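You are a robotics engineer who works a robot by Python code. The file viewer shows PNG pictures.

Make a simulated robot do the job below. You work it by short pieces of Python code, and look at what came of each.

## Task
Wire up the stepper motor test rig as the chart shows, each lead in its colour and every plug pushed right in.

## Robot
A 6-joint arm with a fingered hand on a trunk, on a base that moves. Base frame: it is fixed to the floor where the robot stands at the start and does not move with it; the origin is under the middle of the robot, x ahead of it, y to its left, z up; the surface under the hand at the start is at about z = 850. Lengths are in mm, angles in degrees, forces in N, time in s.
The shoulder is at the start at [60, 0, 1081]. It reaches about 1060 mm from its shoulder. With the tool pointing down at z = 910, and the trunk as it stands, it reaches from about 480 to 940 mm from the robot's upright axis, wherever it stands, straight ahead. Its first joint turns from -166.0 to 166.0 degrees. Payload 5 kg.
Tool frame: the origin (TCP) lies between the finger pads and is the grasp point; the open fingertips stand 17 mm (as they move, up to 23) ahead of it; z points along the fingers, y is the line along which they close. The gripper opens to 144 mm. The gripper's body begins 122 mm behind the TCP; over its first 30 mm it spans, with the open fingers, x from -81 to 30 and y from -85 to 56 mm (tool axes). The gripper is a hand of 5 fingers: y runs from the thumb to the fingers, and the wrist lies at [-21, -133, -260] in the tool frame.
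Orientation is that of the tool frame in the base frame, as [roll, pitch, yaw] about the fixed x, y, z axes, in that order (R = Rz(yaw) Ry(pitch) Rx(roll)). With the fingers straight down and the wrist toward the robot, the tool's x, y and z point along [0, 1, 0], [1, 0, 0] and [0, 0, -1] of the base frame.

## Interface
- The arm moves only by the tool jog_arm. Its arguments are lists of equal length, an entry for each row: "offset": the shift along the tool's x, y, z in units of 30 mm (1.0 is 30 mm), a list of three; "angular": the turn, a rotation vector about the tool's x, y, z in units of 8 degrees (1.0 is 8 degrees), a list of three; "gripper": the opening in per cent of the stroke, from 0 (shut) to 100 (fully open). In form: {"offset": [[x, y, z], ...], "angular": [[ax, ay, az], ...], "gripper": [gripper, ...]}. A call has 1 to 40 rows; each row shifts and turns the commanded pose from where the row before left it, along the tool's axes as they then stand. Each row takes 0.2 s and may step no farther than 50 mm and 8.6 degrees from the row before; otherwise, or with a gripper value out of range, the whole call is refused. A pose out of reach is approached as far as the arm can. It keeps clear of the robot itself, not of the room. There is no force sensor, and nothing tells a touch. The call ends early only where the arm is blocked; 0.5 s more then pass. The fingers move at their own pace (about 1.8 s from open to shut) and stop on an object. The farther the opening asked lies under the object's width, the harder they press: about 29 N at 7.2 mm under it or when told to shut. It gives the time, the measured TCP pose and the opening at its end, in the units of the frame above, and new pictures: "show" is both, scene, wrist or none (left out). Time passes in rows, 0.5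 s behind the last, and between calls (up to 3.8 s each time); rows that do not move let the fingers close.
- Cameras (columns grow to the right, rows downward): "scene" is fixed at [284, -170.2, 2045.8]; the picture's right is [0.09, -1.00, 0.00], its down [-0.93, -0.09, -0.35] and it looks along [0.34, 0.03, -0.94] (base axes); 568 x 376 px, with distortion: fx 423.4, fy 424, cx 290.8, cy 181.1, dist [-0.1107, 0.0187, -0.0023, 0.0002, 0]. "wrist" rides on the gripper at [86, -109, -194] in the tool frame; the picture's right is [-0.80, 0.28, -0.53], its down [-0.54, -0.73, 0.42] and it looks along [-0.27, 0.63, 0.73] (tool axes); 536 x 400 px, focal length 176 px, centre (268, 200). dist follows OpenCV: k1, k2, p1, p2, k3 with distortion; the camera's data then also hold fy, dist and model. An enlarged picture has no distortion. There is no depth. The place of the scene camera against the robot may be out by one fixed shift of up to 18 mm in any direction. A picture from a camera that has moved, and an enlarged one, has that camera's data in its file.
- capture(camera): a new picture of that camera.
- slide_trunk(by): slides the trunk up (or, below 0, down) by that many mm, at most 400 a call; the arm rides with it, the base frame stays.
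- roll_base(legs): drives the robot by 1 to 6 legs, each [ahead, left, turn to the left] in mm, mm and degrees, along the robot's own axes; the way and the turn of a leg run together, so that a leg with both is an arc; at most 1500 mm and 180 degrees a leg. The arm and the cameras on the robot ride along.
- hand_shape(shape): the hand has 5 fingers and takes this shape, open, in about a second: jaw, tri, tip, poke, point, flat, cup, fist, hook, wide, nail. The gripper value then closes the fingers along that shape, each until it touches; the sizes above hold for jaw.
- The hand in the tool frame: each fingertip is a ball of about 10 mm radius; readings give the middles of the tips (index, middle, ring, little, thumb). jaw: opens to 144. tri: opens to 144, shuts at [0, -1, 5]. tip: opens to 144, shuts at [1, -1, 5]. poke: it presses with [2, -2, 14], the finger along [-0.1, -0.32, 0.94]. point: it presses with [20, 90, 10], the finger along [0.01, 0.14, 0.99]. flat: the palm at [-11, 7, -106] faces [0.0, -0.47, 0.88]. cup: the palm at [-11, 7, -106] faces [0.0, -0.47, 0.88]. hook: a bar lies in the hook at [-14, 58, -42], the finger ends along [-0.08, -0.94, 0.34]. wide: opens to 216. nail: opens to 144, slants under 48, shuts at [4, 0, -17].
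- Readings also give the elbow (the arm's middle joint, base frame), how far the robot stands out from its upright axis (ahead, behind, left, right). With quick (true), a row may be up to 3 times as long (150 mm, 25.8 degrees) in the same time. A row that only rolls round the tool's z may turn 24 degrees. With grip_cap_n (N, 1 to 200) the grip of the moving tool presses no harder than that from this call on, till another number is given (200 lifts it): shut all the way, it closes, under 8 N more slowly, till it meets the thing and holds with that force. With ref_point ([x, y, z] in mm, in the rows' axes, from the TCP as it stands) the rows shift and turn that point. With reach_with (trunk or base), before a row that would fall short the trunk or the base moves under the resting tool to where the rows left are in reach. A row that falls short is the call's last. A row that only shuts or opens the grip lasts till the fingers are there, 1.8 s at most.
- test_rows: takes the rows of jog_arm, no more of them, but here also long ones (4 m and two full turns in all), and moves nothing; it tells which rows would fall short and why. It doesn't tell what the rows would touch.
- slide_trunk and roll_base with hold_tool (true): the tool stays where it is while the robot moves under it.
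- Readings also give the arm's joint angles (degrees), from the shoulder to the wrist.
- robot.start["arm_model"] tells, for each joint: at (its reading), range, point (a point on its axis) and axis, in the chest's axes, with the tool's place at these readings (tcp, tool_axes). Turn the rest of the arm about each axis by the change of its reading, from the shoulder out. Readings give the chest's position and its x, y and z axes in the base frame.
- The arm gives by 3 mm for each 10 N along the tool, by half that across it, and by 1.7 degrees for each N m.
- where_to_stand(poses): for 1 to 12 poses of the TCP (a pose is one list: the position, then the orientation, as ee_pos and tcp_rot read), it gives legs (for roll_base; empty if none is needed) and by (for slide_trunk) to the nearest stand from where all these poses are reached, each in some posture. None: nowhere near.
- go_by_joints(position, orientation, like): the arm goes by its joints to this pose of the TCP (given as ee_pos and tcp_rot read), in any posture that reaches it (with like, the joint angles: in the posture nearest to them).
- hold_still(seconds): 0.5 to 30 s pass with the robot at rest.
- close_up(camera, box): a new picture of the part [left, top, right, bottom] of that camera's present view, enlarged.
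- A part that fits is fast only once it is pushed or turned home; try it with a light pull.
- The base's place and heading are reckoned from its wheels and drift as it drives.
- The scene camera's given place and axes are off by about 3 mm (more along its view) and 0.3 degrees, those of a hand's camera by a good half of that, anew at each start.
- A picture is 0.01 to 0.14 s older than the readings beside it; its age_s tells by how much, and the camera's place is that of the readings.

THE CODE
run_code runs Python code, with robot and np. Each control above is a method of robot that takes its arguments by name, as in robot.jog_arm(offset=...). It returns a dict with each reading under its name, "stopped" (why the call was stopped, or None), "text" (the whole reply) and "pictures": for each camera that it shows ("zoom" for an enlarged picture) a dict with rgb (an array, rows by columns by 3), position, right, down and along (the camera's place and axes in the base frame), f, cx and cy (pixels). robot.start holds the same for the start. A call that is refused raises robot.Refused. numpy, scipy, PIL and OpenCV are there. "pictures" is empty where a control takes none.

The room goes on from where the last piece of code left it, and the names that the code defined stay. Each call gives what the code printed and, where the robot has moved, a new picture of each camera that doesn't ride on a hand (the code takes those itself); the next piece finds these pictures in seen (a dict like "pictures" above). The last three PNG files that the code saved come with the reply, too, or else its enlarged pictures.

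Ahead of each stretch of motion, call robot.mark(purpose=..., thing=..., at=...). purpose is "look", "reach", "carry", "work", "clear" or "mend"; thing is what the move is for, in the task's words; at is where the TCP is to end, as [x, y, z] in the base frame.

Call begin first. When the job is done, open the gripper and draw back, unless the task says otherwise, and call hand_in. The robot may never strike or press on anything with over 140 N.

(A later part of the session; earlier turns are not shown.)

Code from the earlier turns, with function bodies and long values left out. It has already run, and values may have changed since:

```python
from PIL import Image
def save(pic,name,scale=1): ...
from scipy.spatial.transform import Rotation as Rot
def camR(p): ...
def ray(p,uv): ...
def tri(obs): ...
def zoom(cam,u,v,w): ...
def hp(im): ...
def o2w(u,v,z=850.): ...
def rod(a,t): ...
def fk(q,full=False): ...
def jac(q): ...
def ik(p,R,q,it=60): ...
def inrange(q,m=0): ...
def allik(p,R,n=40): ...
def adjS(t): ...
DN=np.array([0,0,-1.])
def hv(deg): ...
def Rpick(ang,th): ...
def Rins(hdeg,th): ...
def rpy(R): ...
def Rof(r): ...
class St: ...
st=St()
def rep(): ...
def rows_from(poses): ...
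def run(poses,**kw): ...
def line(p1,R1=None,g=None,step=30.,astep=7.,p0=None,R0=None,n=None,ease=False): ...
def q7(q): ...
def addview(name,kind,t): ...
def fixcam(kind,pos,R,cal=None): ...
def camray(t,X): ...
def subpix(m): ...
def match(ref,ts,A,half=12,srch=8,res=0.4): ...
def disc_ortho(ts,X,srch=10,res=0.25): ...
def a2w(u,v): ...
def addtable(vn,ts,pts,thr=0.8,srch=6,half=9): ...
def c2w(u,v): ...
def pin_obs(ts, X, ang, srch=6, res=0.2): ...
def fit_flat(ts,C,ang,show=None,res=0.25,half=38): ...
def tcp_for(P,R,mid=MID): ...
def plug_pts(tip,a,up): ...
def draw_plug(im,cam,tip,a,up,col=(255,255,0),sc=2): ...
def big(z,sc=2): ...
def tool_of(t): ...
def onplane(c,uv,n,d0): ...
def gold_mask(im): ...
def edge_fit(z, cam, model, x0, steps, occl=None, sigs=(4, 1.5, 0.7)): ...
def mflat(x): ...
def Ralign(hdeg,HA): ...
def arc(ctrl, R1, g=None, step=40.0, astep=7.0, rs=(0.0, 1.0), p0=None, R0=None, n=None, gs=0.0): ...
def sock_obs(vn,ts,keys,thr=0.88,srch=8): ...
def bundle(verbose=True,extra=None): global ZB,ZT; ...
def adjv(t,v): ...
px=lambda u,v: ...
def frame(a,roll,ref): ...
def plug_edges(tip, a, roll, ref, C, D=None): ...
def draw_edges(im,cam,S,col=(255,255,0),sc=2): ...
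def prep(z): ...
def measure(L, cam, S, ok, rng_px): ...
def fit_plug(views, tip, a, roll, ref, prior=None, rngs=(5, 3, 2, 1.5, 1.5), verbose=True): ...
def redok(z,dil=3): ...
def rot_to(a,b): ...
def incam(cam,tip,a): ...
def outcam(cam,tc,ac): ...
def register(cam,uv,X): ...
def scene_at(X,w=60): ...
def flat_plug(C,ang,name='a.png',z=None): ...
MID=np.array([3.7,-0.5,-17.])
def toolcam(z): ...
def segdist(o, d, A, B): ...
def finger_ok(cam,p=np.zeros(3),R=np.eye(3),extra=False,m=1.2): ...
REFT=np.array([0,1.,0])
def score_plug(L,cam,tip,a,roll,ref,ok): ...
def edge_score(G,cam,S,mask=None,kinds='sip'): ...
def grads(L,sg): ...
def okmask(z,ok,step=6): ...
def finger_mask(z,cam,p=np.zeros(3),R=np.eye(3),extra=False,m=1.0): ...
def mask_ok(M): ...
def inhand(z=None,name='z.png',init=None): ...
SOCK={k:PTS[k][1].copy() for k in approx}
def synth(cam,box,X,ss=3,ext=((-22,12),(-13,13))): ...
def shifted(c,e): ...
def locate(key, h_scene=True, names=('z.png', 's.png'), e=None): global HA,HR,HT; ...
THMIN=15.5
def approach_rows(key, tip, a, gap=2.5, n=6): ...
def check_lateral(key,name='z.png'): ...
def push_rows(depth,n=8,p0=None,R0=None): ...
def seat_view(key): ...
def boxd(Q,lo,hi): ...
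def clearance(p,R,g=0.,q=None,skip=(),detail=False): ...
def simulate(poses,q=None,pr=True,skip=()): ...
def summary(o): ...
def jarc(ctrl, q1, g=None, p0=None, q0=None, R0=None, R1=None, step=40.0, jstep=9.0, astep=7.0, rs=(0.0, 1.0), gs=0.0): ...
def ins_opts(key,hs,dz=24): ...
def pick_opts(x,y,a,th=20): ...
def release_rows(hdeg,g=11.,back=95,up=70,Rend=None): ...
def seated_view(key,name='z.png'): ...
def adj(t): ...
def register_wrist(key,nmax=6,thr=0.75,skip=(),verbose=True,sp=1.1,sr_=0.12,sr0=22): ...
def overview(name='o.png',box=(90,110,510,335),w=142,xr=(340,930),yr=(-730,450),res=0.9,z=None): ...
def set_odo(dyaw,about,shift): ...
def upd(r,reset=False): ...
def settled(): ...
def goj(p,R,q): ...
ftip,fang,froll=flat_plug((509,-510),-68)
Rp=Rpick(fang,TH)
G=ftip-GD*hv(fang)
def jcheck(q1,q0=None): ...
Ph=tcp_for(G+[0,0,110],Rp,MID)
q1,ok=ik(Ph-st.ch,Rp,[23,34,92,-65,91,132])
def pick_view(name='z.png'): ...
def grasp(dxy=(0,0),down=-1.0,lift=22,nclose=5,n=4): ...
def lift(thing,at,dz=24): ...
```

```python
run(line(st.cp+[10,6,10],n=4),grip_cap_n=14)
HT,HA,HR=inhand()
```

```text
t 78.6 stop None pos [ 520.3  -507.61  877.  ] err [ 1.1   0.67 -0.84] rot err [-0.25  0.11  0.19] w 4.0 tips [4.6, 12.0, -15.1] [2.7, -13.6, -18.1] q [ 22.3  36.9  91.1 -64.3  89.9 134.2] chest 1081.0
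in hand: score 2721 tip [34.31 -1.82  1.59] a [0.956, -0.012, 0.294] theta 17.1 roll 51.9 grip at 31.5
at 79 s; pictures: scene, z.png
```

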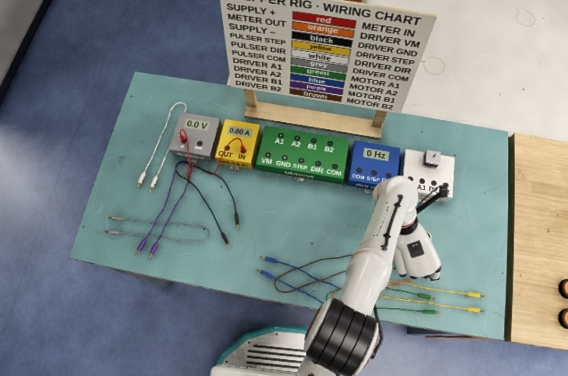

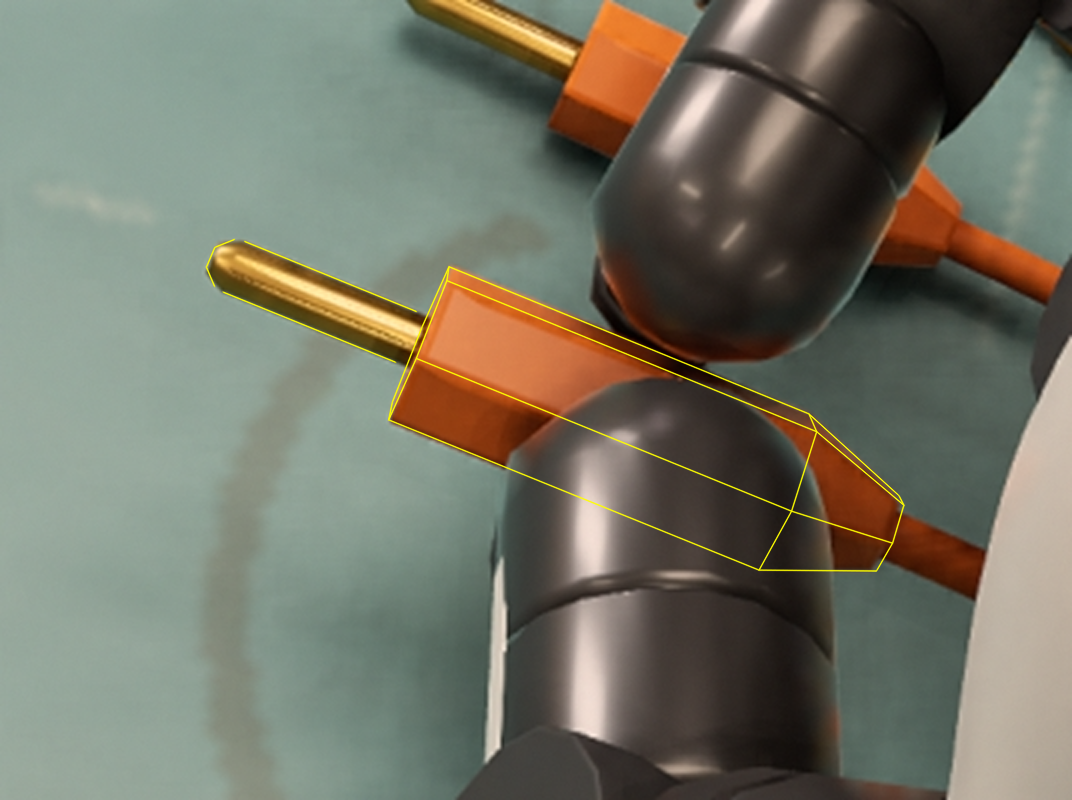

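```python
from math import comb
from scipy.spatial.transform import Slerp
def ikpos(p,q):
    q=np.array(q,float)
    for _ in range(40):
        pp,RR,J=jac(q); e=p-pp
        if np.linalg.norm(e)<0.02: break
        A=J[:3,:3]; dq=np.linalg.solve(A.T@A+4*np.eye(3),A.T@e); m=np.abs(dq).max()
        q[:3]+=np.degrees(dq*min(1,0.3/m))
    return q
def warc(ctrl,w1,R1=None,g=None,p0=None,q0=None,R0=None,step=40.,jstep=9.,astep=7.,rs=(0.,1.),gs=0.,ease=(2.6,3.2)):
    # the TCP follows a Bezier path while the three wrist joints go straight to w1
    p0=st.cp if p0 is None else p0; R0=st.cR if R0 is None else R0; g=st.g if g is None else g
    q0=ik(p0-st.ch,R0,st.q if q0 is None else q0)[0]; w1=np.array(w1,float)[-3:]
    C=np.array([p0]+[np.array(c,float) for c in ctrl]); N=120; t=np.linspace(0,1,N); m=len(C)-1
    P=sum(comb(m,i)*(t**i*(1-t)**(m-i))[:,None]*C[i] for i in range(m+1)); L=np.r_[0,np.cumsum(np.linalg.norm(np.diff(P,axis=0),axis=1))]
    u=np.clip((L/L[-1]-rs[0])/(rs[1]-rs[0]),0,1); u=0.5*u+0.5*u*u*(3-2*u); q=q0.copy(); Q=[]
    for p,x in zip(P,u):
        q[3:]=q0[3:]+(w1-q0[3:])*x; q=ikpos(p-st.ch,q); Q.append(q.copy())
    Rs=[fk(q)[1] for q in Q]; Rs[0]=R0
    if R1 is not None:
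        rv=Rot.from_matrix(R1@Rs[-1].T).as_rotvec(); Rs=[Rot.from_rotvec(rv*x).as_matrix()@R for R,x in zip(Rs,u)]
    RR=Rot.from_matrix(np.array(Rs)); dA=np.degrees((RR[1:]*RR[:-1].inv()).magnitude())
    cost=np.r_[0,np.cumsum(np.maximum.reduce([np.diff(L)/step,dA/astep,np.abs(np.diff(np.array(Q),axis=0)).max(1)/jstep]))]
    n=int(np.ceil(cost[-1]+(ease[0]+ease[1]-2)/2))+1; v=np.minimum(1,np.minimum((np.arange(n)+1)/ease[0],(n-np.arange(n))/ease[1])); s=np.minimum(np.cumsum(v)/v.sum()*cost[-1],cost[-1])
    Ro=Slerp(cost,RR)(s).as_matrix()
    return [(np.array([np.interp(si,cost,P[:,i]) for i in range(3)]),R,g if k>=gs*n else st.g) for k,(si,R) in enumerate(zip(s,Ro))]
def hover_pose(key,h_,dz=24,back=3):
    t=np.radians(max(np.degrees(np.arctan2(HA[2],HA[0])),THMIN)); R=Ralign(h_,np.array([np.cos(t),HA[1],np.sin(t)])/np.hypot(1,HA[1]))
    return SOCK[key]+[0,0,dz]-back*hv(h_)-R@HT,R
Pi,Ri=hover_pose('MOUT',-13); qi,ok=ik(Pi-st.ch,Ri,[-16,33,112,150,50,96]); print(qi,ok, ik(Pi-[0,0,46]-st.ch,Ri,qi))
ps=warc([st.cp+[90,60,50],[670,-200,935],[700,90,950]],[40,80,112])
o=simulate(ps)
print([np.round(R@HA,2).tolist() for p,R,g in ps[::4]])
```

```text
[-18.34  31.7  112.12 157.03  47.75  94.94] True (array([-18.34,  37.53, 111.2 , 156.28,  53.48,  92.03]), True)
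[ 529. -501.  883.] [ 22.  36.  91. -63.  90. 134.] True 1.4 74 38 ('bench', 6)
[ 548. -482.  893.] [ 20.  35.  90. -60.  89. 133.] True 2.8 74 47 ('bench', 6)
[ 568. -454.  902.] [ 19.  34.  89. -56.  89. 133.] True 4.4 73 56 ('bench', 6)
[ 585. -423.  910.] [ 17.  32.  89. -51.  88. 131.] True 5.1 73 62 ('bench', 6)
[ 599. -391.  915.] [ 16.  31.  88. -45.  88. 130.] True 5.7 72 67 ('bench', 6)
[ 612. -358.  920.] [ 16.  30.  88. -39.  87. 129.] True 6.3 72 70 ('bench', 7)
[ 624. -324.  924.] [ 15.  29.  88. -32.  87. 127.] True 6.7 72 71 ('bench', 7)
[ 634. -290.  928.] [ 15.  28.  89. -25.  86. 126.] True 6.8 73 71 ('bench', 7)
[ 642. -257.  930.] [ 15.  28.  89. -18.  85. 124.] True 6.9 73 71 ('bench', 7)
[ 651. -223.  933.] [ 14.  28.  90. -11.  85. 123.] True 7.0 74 71 ('bench', 7)
[ 658. -189.  935.] [ 14.  28.  91.  -4.  84. 121.] True 7.1 75 71 ('bench', 7)
[ 665. -154.  937.] [ 13.  28.  92.   3.  83. 120.] True 7.1 76 71 ('bench', 7)
[ 671. -119.  939.] [ 12.  29.  93.  10.  83. 118.] True 6.9 77 71 ('bench', 7)
[677. -84. 941.] [ 11.  29.  94.  16.  82. 117.] True 6.6 78 70 ('boxes', 1)
[683. -48. 943.] [  9.  30.  95.  22.  82. 116.] True 6.1 79 69 ('boxes', 1)
[688. -12. 945.] [  7.  31.  96.  28.  81. 115.] True 5.6 79 68 ('boxes', 1)
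[692.  23. 947.] [  4.  32.  96.  33.  81. 114.] True 4.9 80 67 ('boxes', 1)
[696.  57. 948.] [  2.  33.  95.  37.  80. 113.] True 3.9 80 64 ('MIN', 1)
[699.  79. 949.] [  0.  34.  94.  39.  80. 112.] True 2.2 80 62 ('MIN', 1)
[700.  90. 950.] [ -0.  35.  94.  40.  80. 112.] True 1.0 79 63 ('MIN', 1)
[[0.37, -0.93, 0.01], [0.38, -0.92, -0.12], [0.37, -0.84, -0.4], [0.35, -0.64, -0.68], [0.36, -0.42, -0.84]]
at 79 s; pictures: none, as the robot has not moved
```

```python
run(ps)
_=overview(box=(200,130,510,335),xr=(340,850),yr=(-730,200),res=0.75)
w=robot.capture(camera='wrist')['pictures']['wrist']; save(w,'w.png',2)
```

```text
t 83.6 stop None pos [698.63  88.15 949.6 ] err [-1.37 -1.85 -0.4 ] rot err [-0.04 -0.03 -0.19] w 2.0 tips [4.6, 12.0, -15.1] [3.2, -15.2, -17.2] q [  0.   34.4  94.6  40.   80.  111.7] chest 1080.4
at 86 s; pictures: scene, o.png, w.png
```

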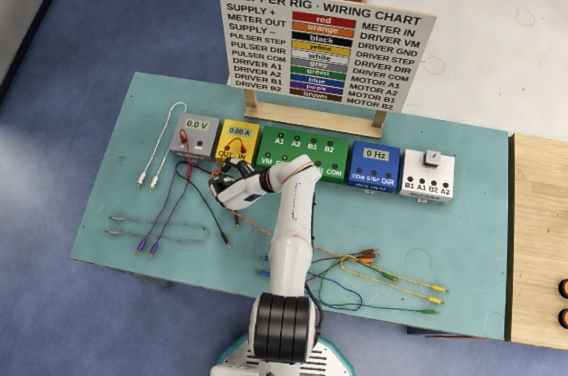

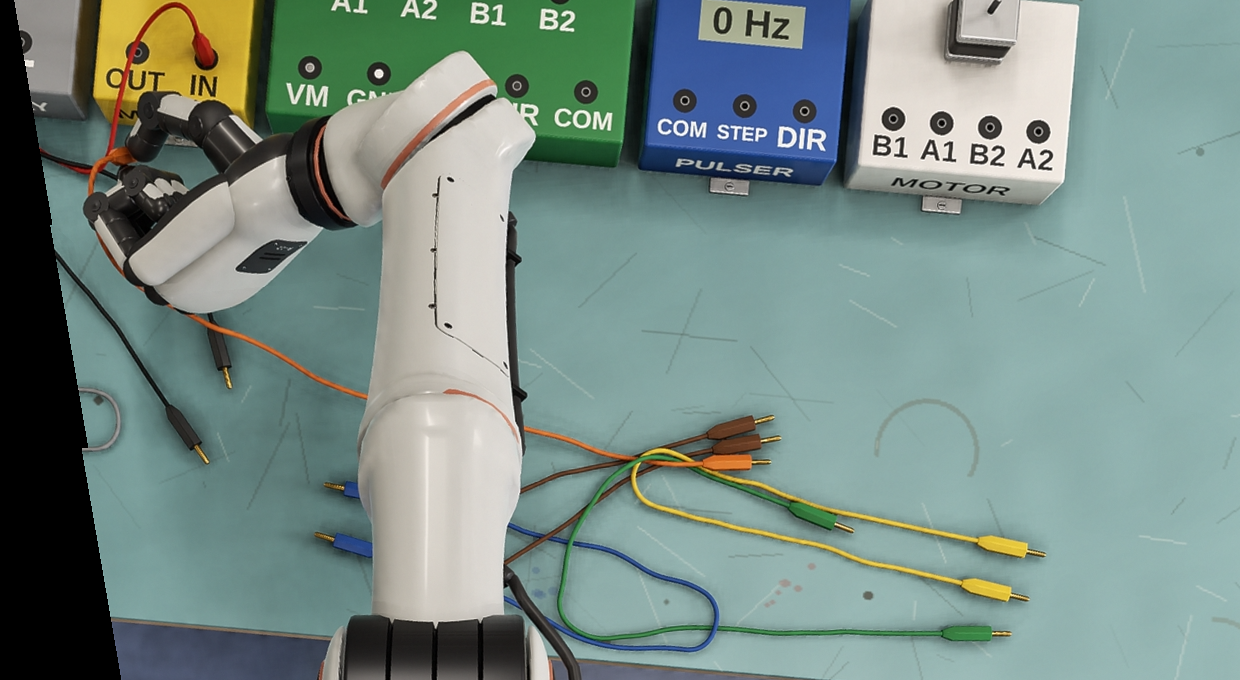

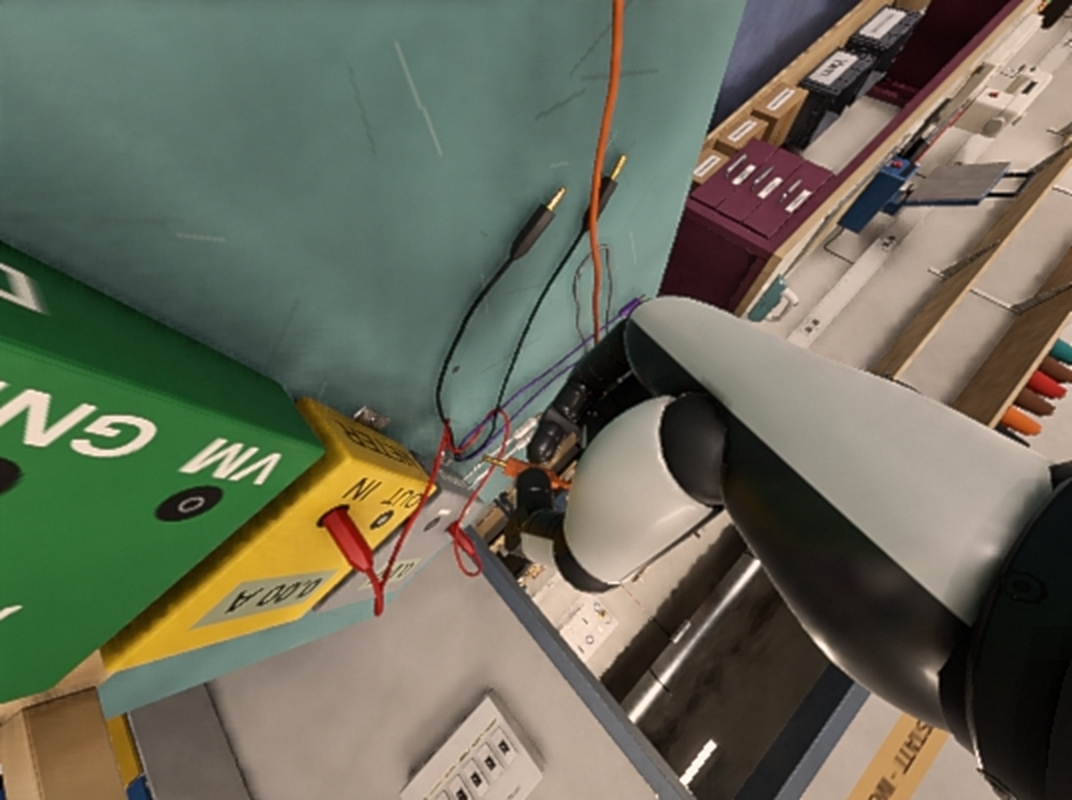

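```python
z=scene_at([480,-320,855],75); save(z,'a.png',2)
z=scene_at([690,110,940],70); save(z,'b.png',2)
HT,HA,HR=inhand()
```

```text
in hand: score 2782 tip [33.68 -5.49  3.24] a [0.934, -0.085, 0.346] theta 20.3 roll 50.7 grip at 31.7
at 91 s; pictures: a.png, b.png, z.png
```

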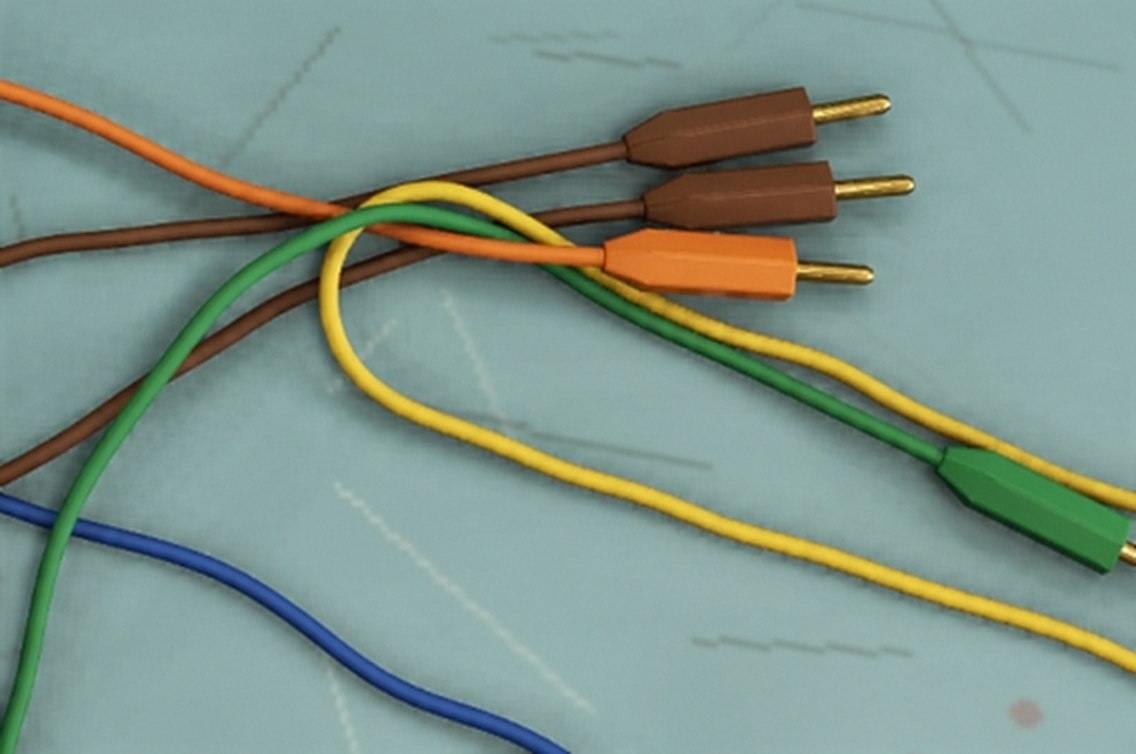

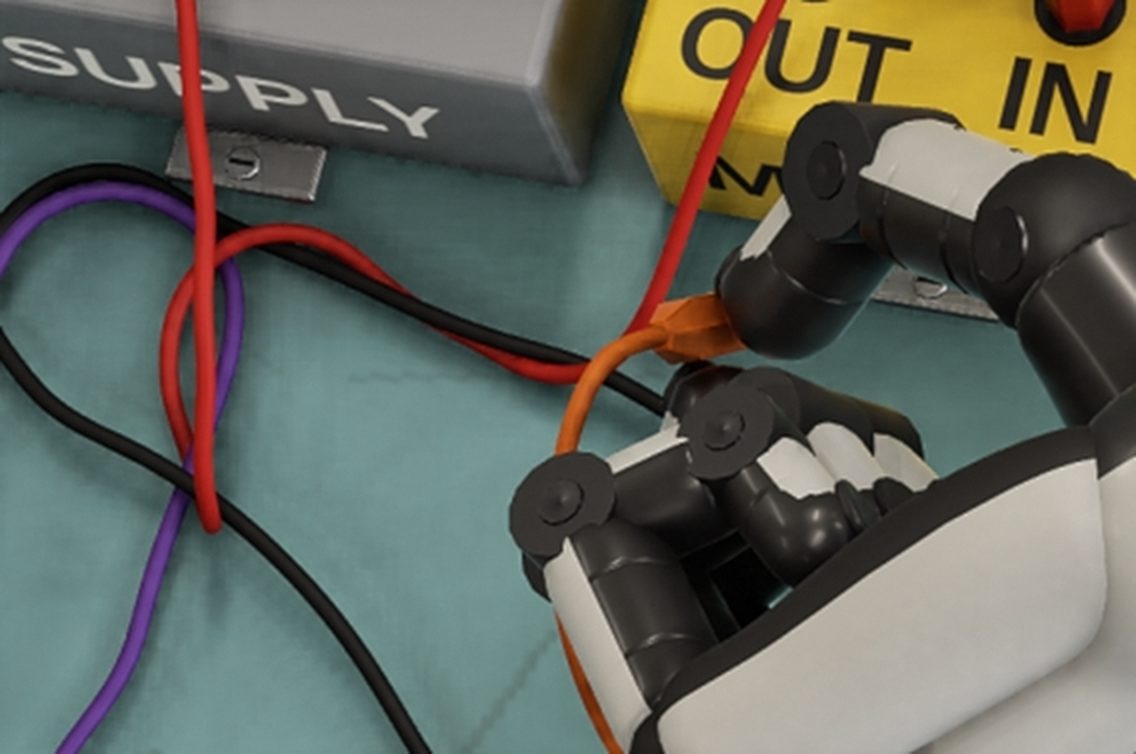

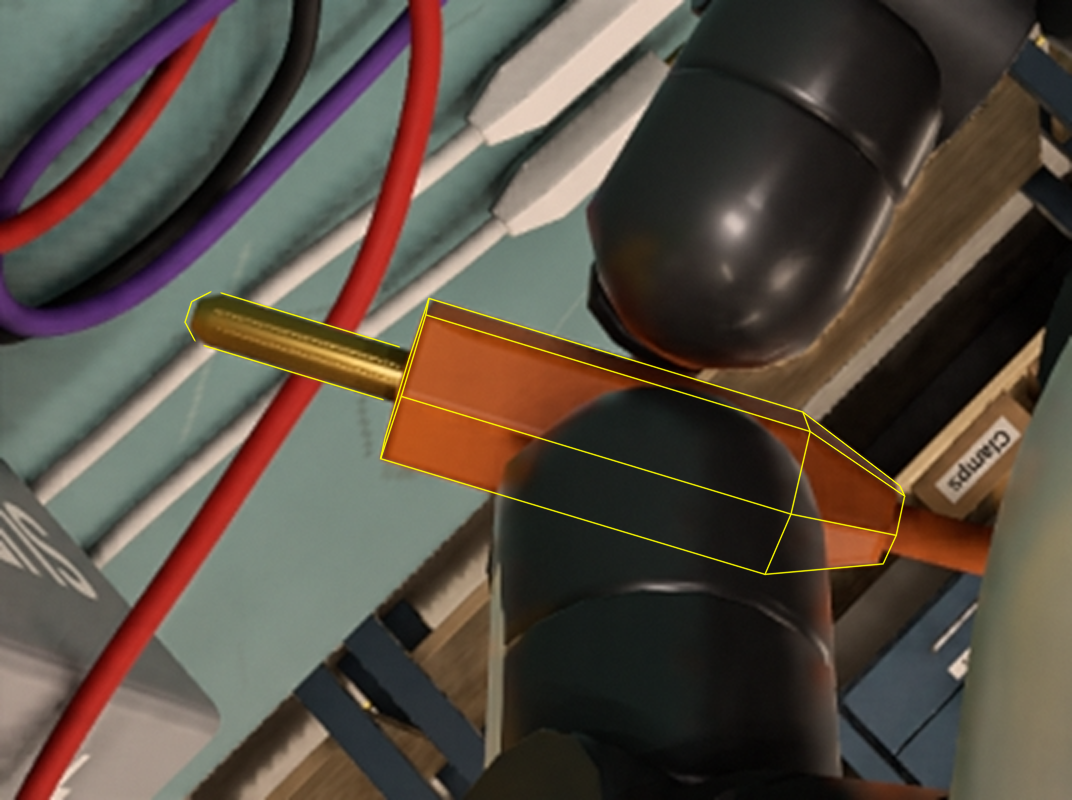

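```python
ps=warc([[715,170,968],[735,270,972]],[125,56,99],step=25,jstep=8)
o=simulate(ps,pr=False); print(summary(o))
if all(x[1] for x in o) and min(x[4][0] for x in o)>15:
    run(ps)
    _=overview(box=(150,130,510,335),xr=(340,850),yr=(-730,340),res=0.8)
    HT,HA,HR=inhand()
```

```text
{'ok': True, 'n': 14, 'maxstep': np.float64(7.2), 'travel': 85, 'sv': 68, 'clr': [(65, 'MIN'), (70, 'boxes'), (71, 'boxes'), (71, 'boxes'), (67, 'bench'), (62, 'bench'), (59, 'bench')], 'q': array([-25.,  35., 108., 125.,  56.,  99.])}
t 93.8 stop None pos [735.26 269.97 970.  ] err [ 0.26 -0.03 -2.  ] rot err [ 0.14  0.36 -0.2 ] w 1.7 tips [4.6, 12.0, -15.1] [3.2, -15.2, -17.2] q [-24.6  35.  107.6 125.1  56.1  99.2] chest 1080.8
in hand: score 2959 tip [33.03 -6.32  4.76] a [0.917, -0.118, 0.381] theta 22.6 roll 54.1 grip at 31.8
at 96 s; pictures: scene, o.png, z.png
```

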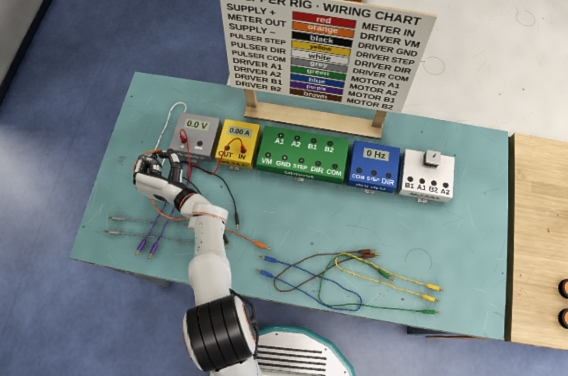

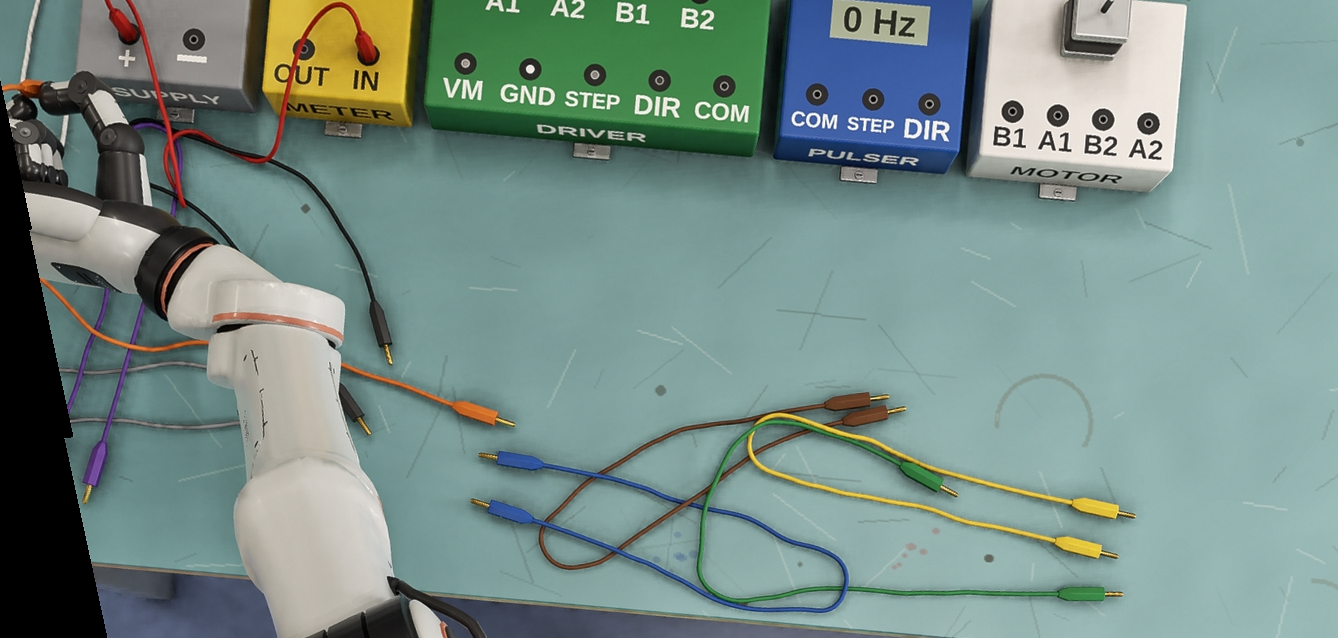

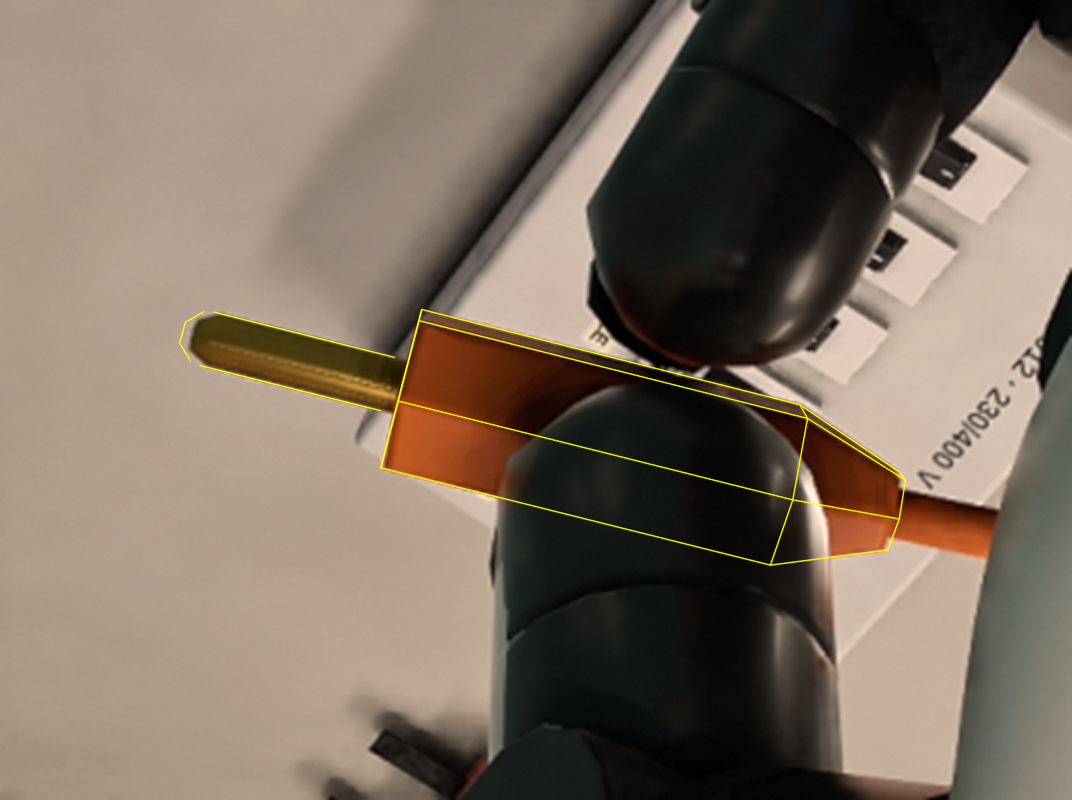

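```python
Pi,Ri=hover_pose('MOUT',-8,dz=32,back=10); qi,ok=ik(Pi-st.ch,Ri,[-16,33,112,150,50,96]); print(qi,ok, ik(Pi-[0,0,52]-st.ch,Ri,qi))
ps=warc([[735,190,990],Pi+[-50,10,25],Pi],qi,R1=Ri,step=30,jstep=8)
o=simulate(ps,pr=False); print(summary(o))
print(clearance(Pi+[10,0,-49],Ri,8,detail=True))
```

```text
[-14.2   29.66 112.52 139.64  48.16 113.92] True (array([-14.21,  36.14, 111.74, 140.52,  54.22, 108.49]), True)
{'ok': True, 'n': 10, 'maxstep': np.float64(2.3), 'travel': 19, 'sv': 61, 'clr': [(61, 'bench'), (74, 'bench'), (80, 'boxes'), (65, 'MIN'), (32, 'MIN')], 'q': array([-14.,  30., 113., 140.,  48., 114.])}
{'boxes': (np.float64(3.5), 1), 'MIN': (np.float64(1.4), 1)}
at 96 s; pictures: none, as the robot has not moved
```

```python
run(ps)
w=robot.capture(camera='wrist')['pictures']['wrist']; save(w,'w.png',2)
e,ng=register_wrist('MOUT')
z=zoom('wrist',258,236,60); save(z,'z.png',2)
zs=scene_at(st.cp+st.cR@(HT-HA*40),40); save(zs,'s.png',2)
```

```text
t 102.0 stop None pos [789.33  89.04 966.1 ] err [ 0.41 -0.68  0.16] rot err [-0.1   0.15 -0.13] w 1.1 tips [4.6, 12.0, -15.1] [2.4, -14.4, -16.0] q [-14.   29.3 112.7 139.7  47.8 114.1] chest 1080.8
register [('MOUT', 0.98), ('S-', 0.97), ('VM', 0.93), ('A1', 0.95)] e [ 0.27  0.05 -0.2  -0.16  0.04  0.08] sd [0.15 0.27 0.34] max res 0.05
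at 102 s; pictures: scene, w.png, z.png, s.png
```

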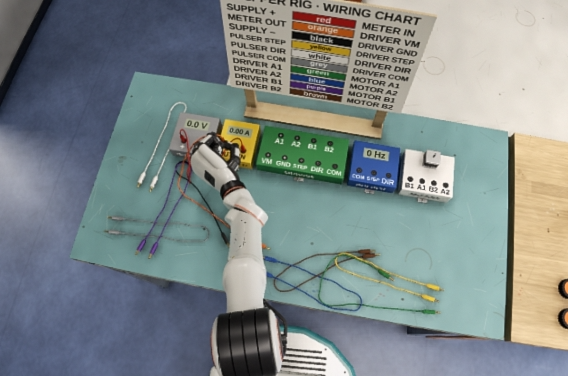

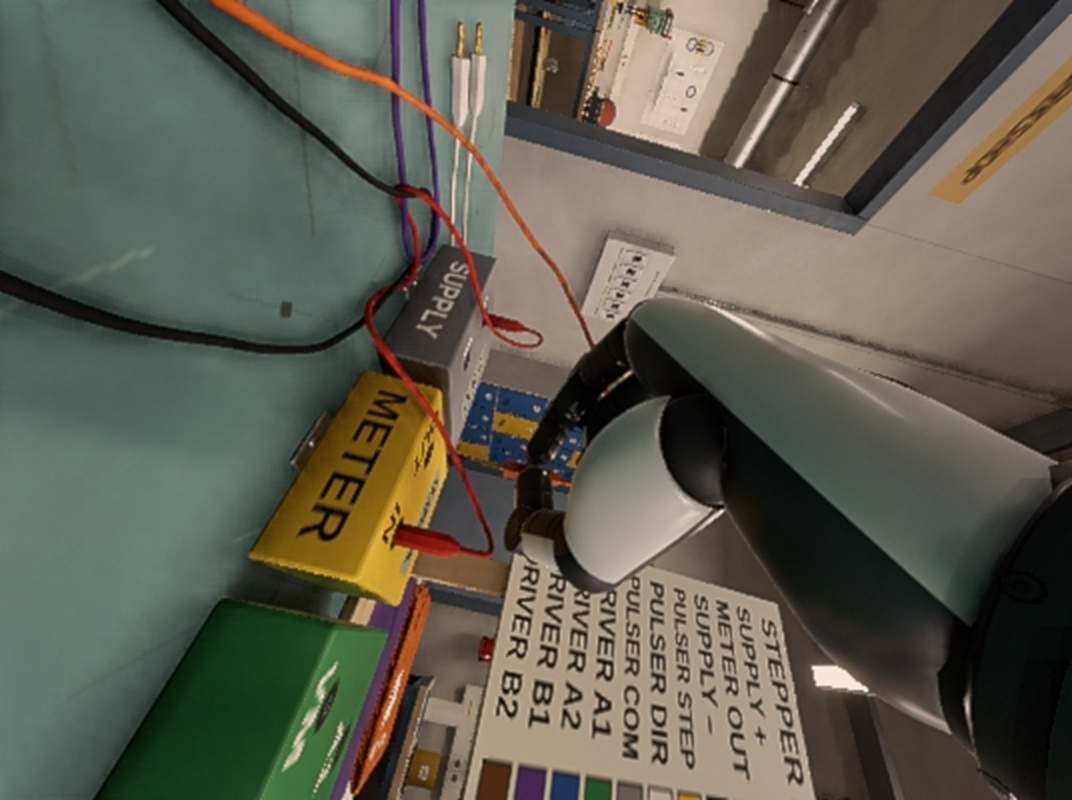

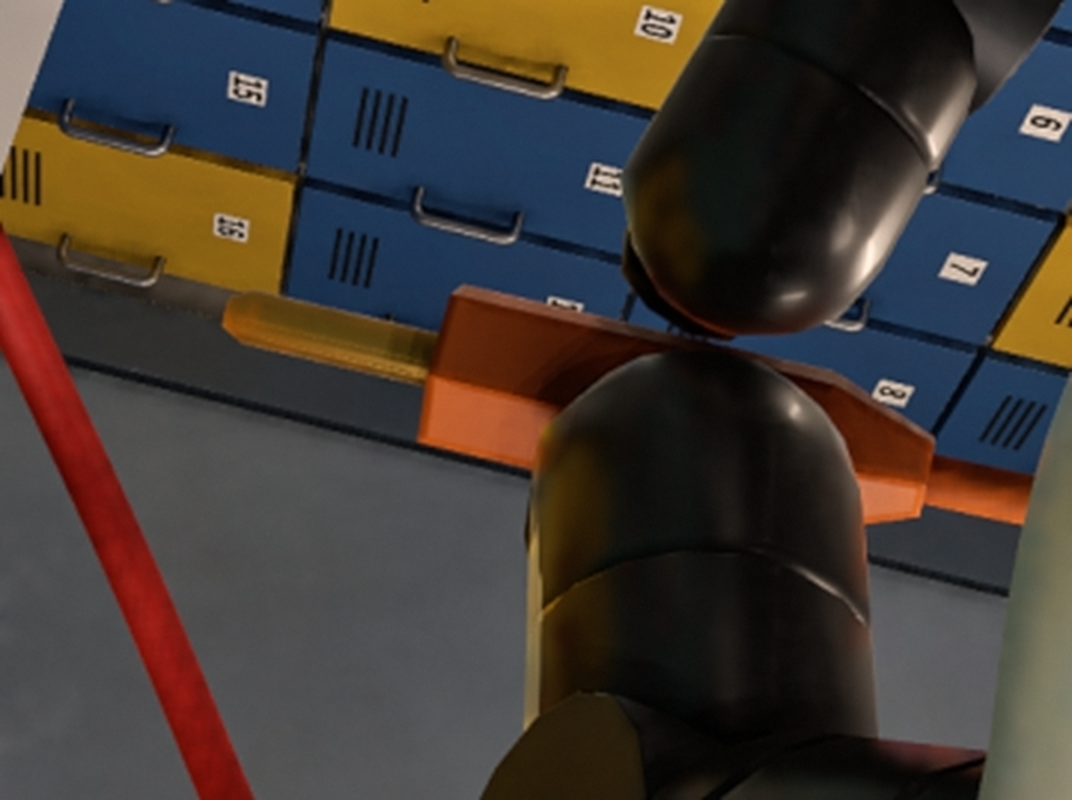

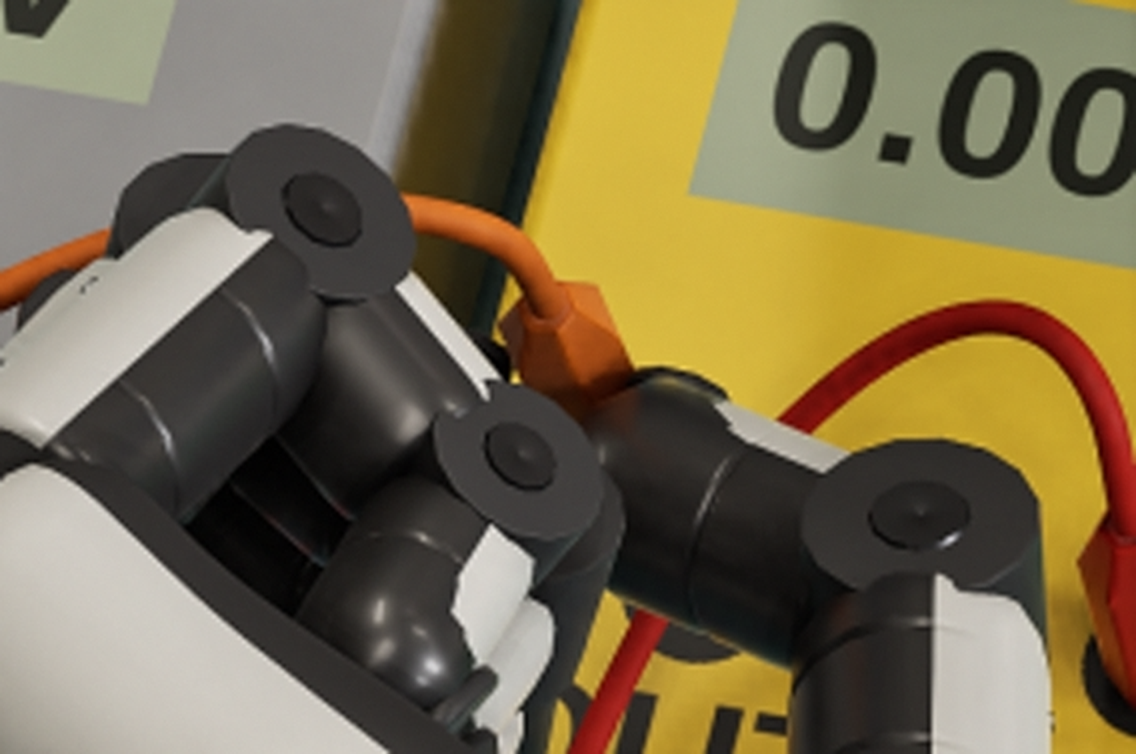

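```python
def two_view(key,e,z,zs,tip_px,rear_px,rear_s,roll0s=(5,20,35,50)):
    global HT,HA,HR
    cw=shifted(adj(z),e); ct=toolcam(z); cs=adj(zs)
    Rw=camR(cw).T@camR(ct); pw=cw['position']-Rw@ct['position']; ref=Rw@REFT
    rear,miss=tri([(cw['position'],ray(cw,px(*rear_px))),(cs['position'],ray(cs,px(*rear_s)))]); print('rear',rear,'miss',miss,'tool',Rw.T@(rear-pw))
    Lw,Ls=prep(z),prep(zs); Mw=finger_mask(z,ct); Ms=finger_mask(zs,cs,pw,Rw,True,0.3); Gw,Gs=grads(Lw,0.5),grads(Ls,0.5)
    dt=ray(cw,px(*tip_px)); d0=(rear-cw['position'])@dt; out=[]
    for dd in np.arange(-10,26,1.5):
        a=cw['position']+dt*(d0+dd)-rear; L=np.linalg.norm(a); a/=L
        if abs(L-52)>2.5: continue
        for r0 in np.arange(0,60,6):
            t=rear+a*(52+L)/2
            out.append((edge_score(Gw,cw,plug_edges(t,a,r0,ref,cw['position']),Mw)+edge_score(Gs,cs,[s for s in plug_edges(t,a,r0,ref,cs['position']) if s[2]!='p'],Ms),dd,r0,t,a,L))
    out.sort(key=lambda x:-x[0]); print([(round(o[0]),o[1],o[2],round(o[5],1)) for o in out[:6]])
    _,dd,r0,t,a,L=out[0]
    t,a,r2=fit_plug([(Lw,cw,mask_ok(Mw),1),(Ls,cs,lambda P,kk:kk!='p' and Ms[int(P[1]),int(P[0])]>.5,0.8)],t,a,r0,ref,rngs=(2.5,1.5,1.5))
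    HT,HA,HR=Rw.T@(t-pw),Rw.T@a,r2; st.pw,st.Rw=pw,Rw
    print('tip-socket',t-SOCK[key],'axis',np.round(a,3).tolist(),'tool',HT,HA,'theta',np.degrees(np.arctan2(HA[2],HA[0])),'at x=4.5',HT-HA*(HT[0]-4.5)/HA[0])
    im=big(z); draw_edges(im,cw,plug_edges(t,a,r2,ref,cw['position'])); Image.fromarray(im).save('z.png')
    im=big(zs); draw_edges(im,cs,plug_edges(t,a,r2,ref,cs['position'])); Image.fromarray(im).save('s.png')
    return t,a
LB=two_view('MOUT',e,z,zs,(224,315),(928,477),(545,305))
```

```text
rear [781.81  88.9  986.84] miss [np.float64(0.03151352216905936), np.float64(0.031513522169060476)] tool [-15.58   0.66 -13.26]
[(3383, np.float64(9.5), np.int64(54), np.float64(52.3)), (3318, np.float64(8.0), np.int64(54), np.float64(52.0)), (3204, np.float64(6.5), np.int64(54), np.float64(51.8)), (3199, np.float64(11.0), np.int64(54), np.float64(52.6)), (3162, np.float64(3.5), np.int64(54), np.float64(51.5)), (3116, np.float64(5.0), np.int64(54), np.float64(51.6))]
n [23, 10] rms 0.72 sd [0.45 0.18 0.07 0.54 0.3  0.42] tip [787.13  89.67 935.02] a [0.094, 0.01, -0.995] roll 54.6
tip-socket [-3.14  2.65 33.92] axis [0.094, 0.01, -0.995] tool [30.07 -3.97 11.41] [ 0.88 -0.1   0.47] theta 27.996208450485923 at x=4.5 [ 4.5  -1.21 -2.18]
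at 102 s; pictures: z.png, s.png
```

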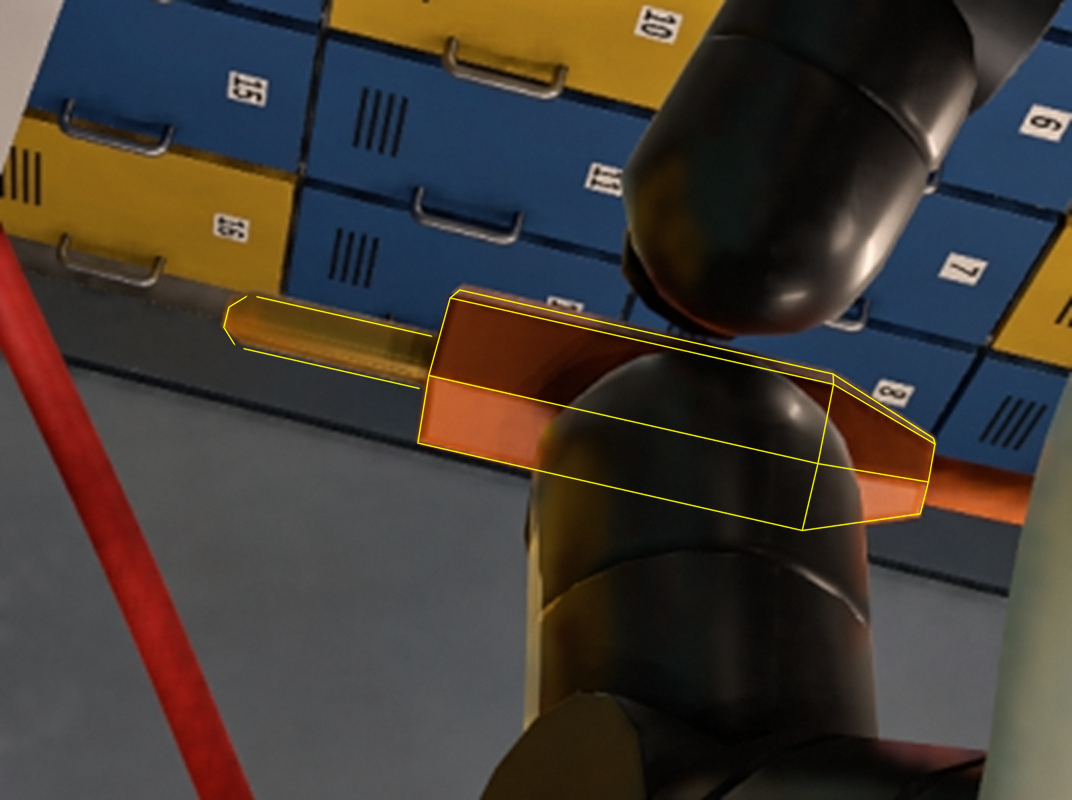

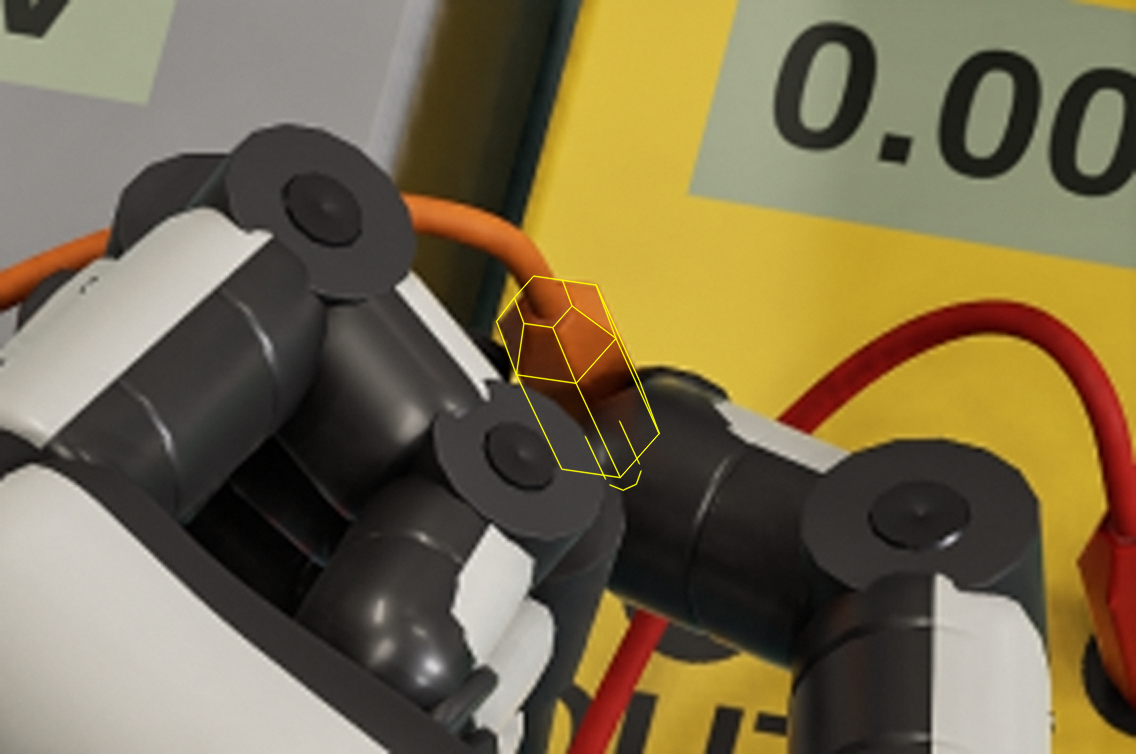

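```python
cw=shifted(adj(z),e); cs=adj(zs)
n=np.cross(ray(cs,px(640,640)),ray(cs,px(795,420))); d0=n@cs['position']
for uv in ((0,290),(70,440),(140,610),(215,790)): print(onplane(cw,px(*uv),n,d0)-SOCK['MOUT'])
```

```text
[-8.42 -1.22 18.7 ]
[-0.26 -7.99 25.68]
[  9.99 -15.96  33.2 ]
[ 21.28 -24.79  41.61]
at 102 s; pictures: none, as the robot has not moved
```

```python
ps=approach_rows('MOUT',*LB,n=7); o=simulate(ps,pr=False); print(summary(o),clearance(ps[-1][0]+[0,0,-19],ps[-1][1],8,detail=True))
run(ps)
e,ng=register_wrist('MOUT')
z=zoom('wrist',258,236,60); zs=scene_at(SOCK['MOUT']+[0,0,42],40)
def refit(key,e,z,zs):
    global HT,HA,HR
    cw=shifted(adj(z),e); ct=toolcam(z); cs=adj(zs); Rw=camR(cw).T@camR(ct); pw=cw['position']-Rw@ct['position']; ref=Rw@REFT
    Lw,Ls=prep(z),prep(zs); Mw=finger_mask(z,ct); Ms=finger_mask(zs,cs,pw,Rw,True,0.3)
    t0,a0=pw+Rw@HT,Rw@HA; print('before',t0-SOCK[key])
    t,a,r2=fit_plug([(Lw,cw,mask_ok(Mw),1),(Ls,cs,lambda P,kk:kk!='p' and Ms[int(P[1]),int(P[0])]>.5,0.8)],t0,a0,HR,ref,prior=lambda t,a:np.r_[(t-t0)/2,(a-a0)/0.04],rngs=(4,2.5,1.5,1.5))
    HT,HA,HR=Rw.T@(t-pw),Rw.T@a,r2; st.pw,st.Rw=pw,Rw
    print('tip-socket',t-SOCK[key],'axis',np.round(a,3).tolist(),'tool',HT,HA)
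    im=big(z); draw_edges(im,cw,plug_edges(t,a,r2,ref,cw['position'])); Image.fromarray(im).save('z.png')
    im=big(zs); draw_edges(im,cs,plug_edges(t,a,r2,ref,cs['position'])); Image.fromarray(im).save('s.png')
    return t,a
LB=refit('MOUT',e,z,zs)
```

```text
{'ok': True, 'n': 7, 'maxstep': np.float64(2.2), 'travel': 9, 'sv': 53, 'clr': [(22, 'MIN'), (14, 'MIN'), (6, 'MIN'), (5, 'MIN')], 'q': array([-14.,  32., 109., 137.,  43., 122.])} {'boxes': (np.float64(4.6), 1), 'MIN': (np.float64(2.7), 1)}
t 103.7 stop None pos [795.73  88.26 932.4 ] err [ 0.61  0.86 -1.87] rot err [-0.04 -0.15 -0.2 ] w 1.0 tips [4.6, 12.0, -15.1] [2.4, -14.4, -16.0] q [-13.4  32.2 109.5 136.8  42.9 121. ] chest 1080.8
register [('MOUT', 0.93), ('S-', 0.96), ('VM', 0.93), ('A1', 0.95)] e [-0.05  0.64  0.37 -0.12 -0.03 -0.01] sd [0.15 0.25 0.33] max res 0.07
before [ 0.58 -0.27  1.67]
n [48, 0] rms 0.71 sd [0.46 0.16 0.04 0.56 0.31 0.32] tip [788.31  86.44 902.9 ] a [0.004, 0.014, -1.0] roll 53.1
tip-socket [-1.96 -0.58  1.8 ] axis [0.004, 0.014, -1.0] tool [31.05 -4.64  9.14] [ 0.88 -0.08  0.47]
at 105 s; pictures: scene, z.png, s.png
```

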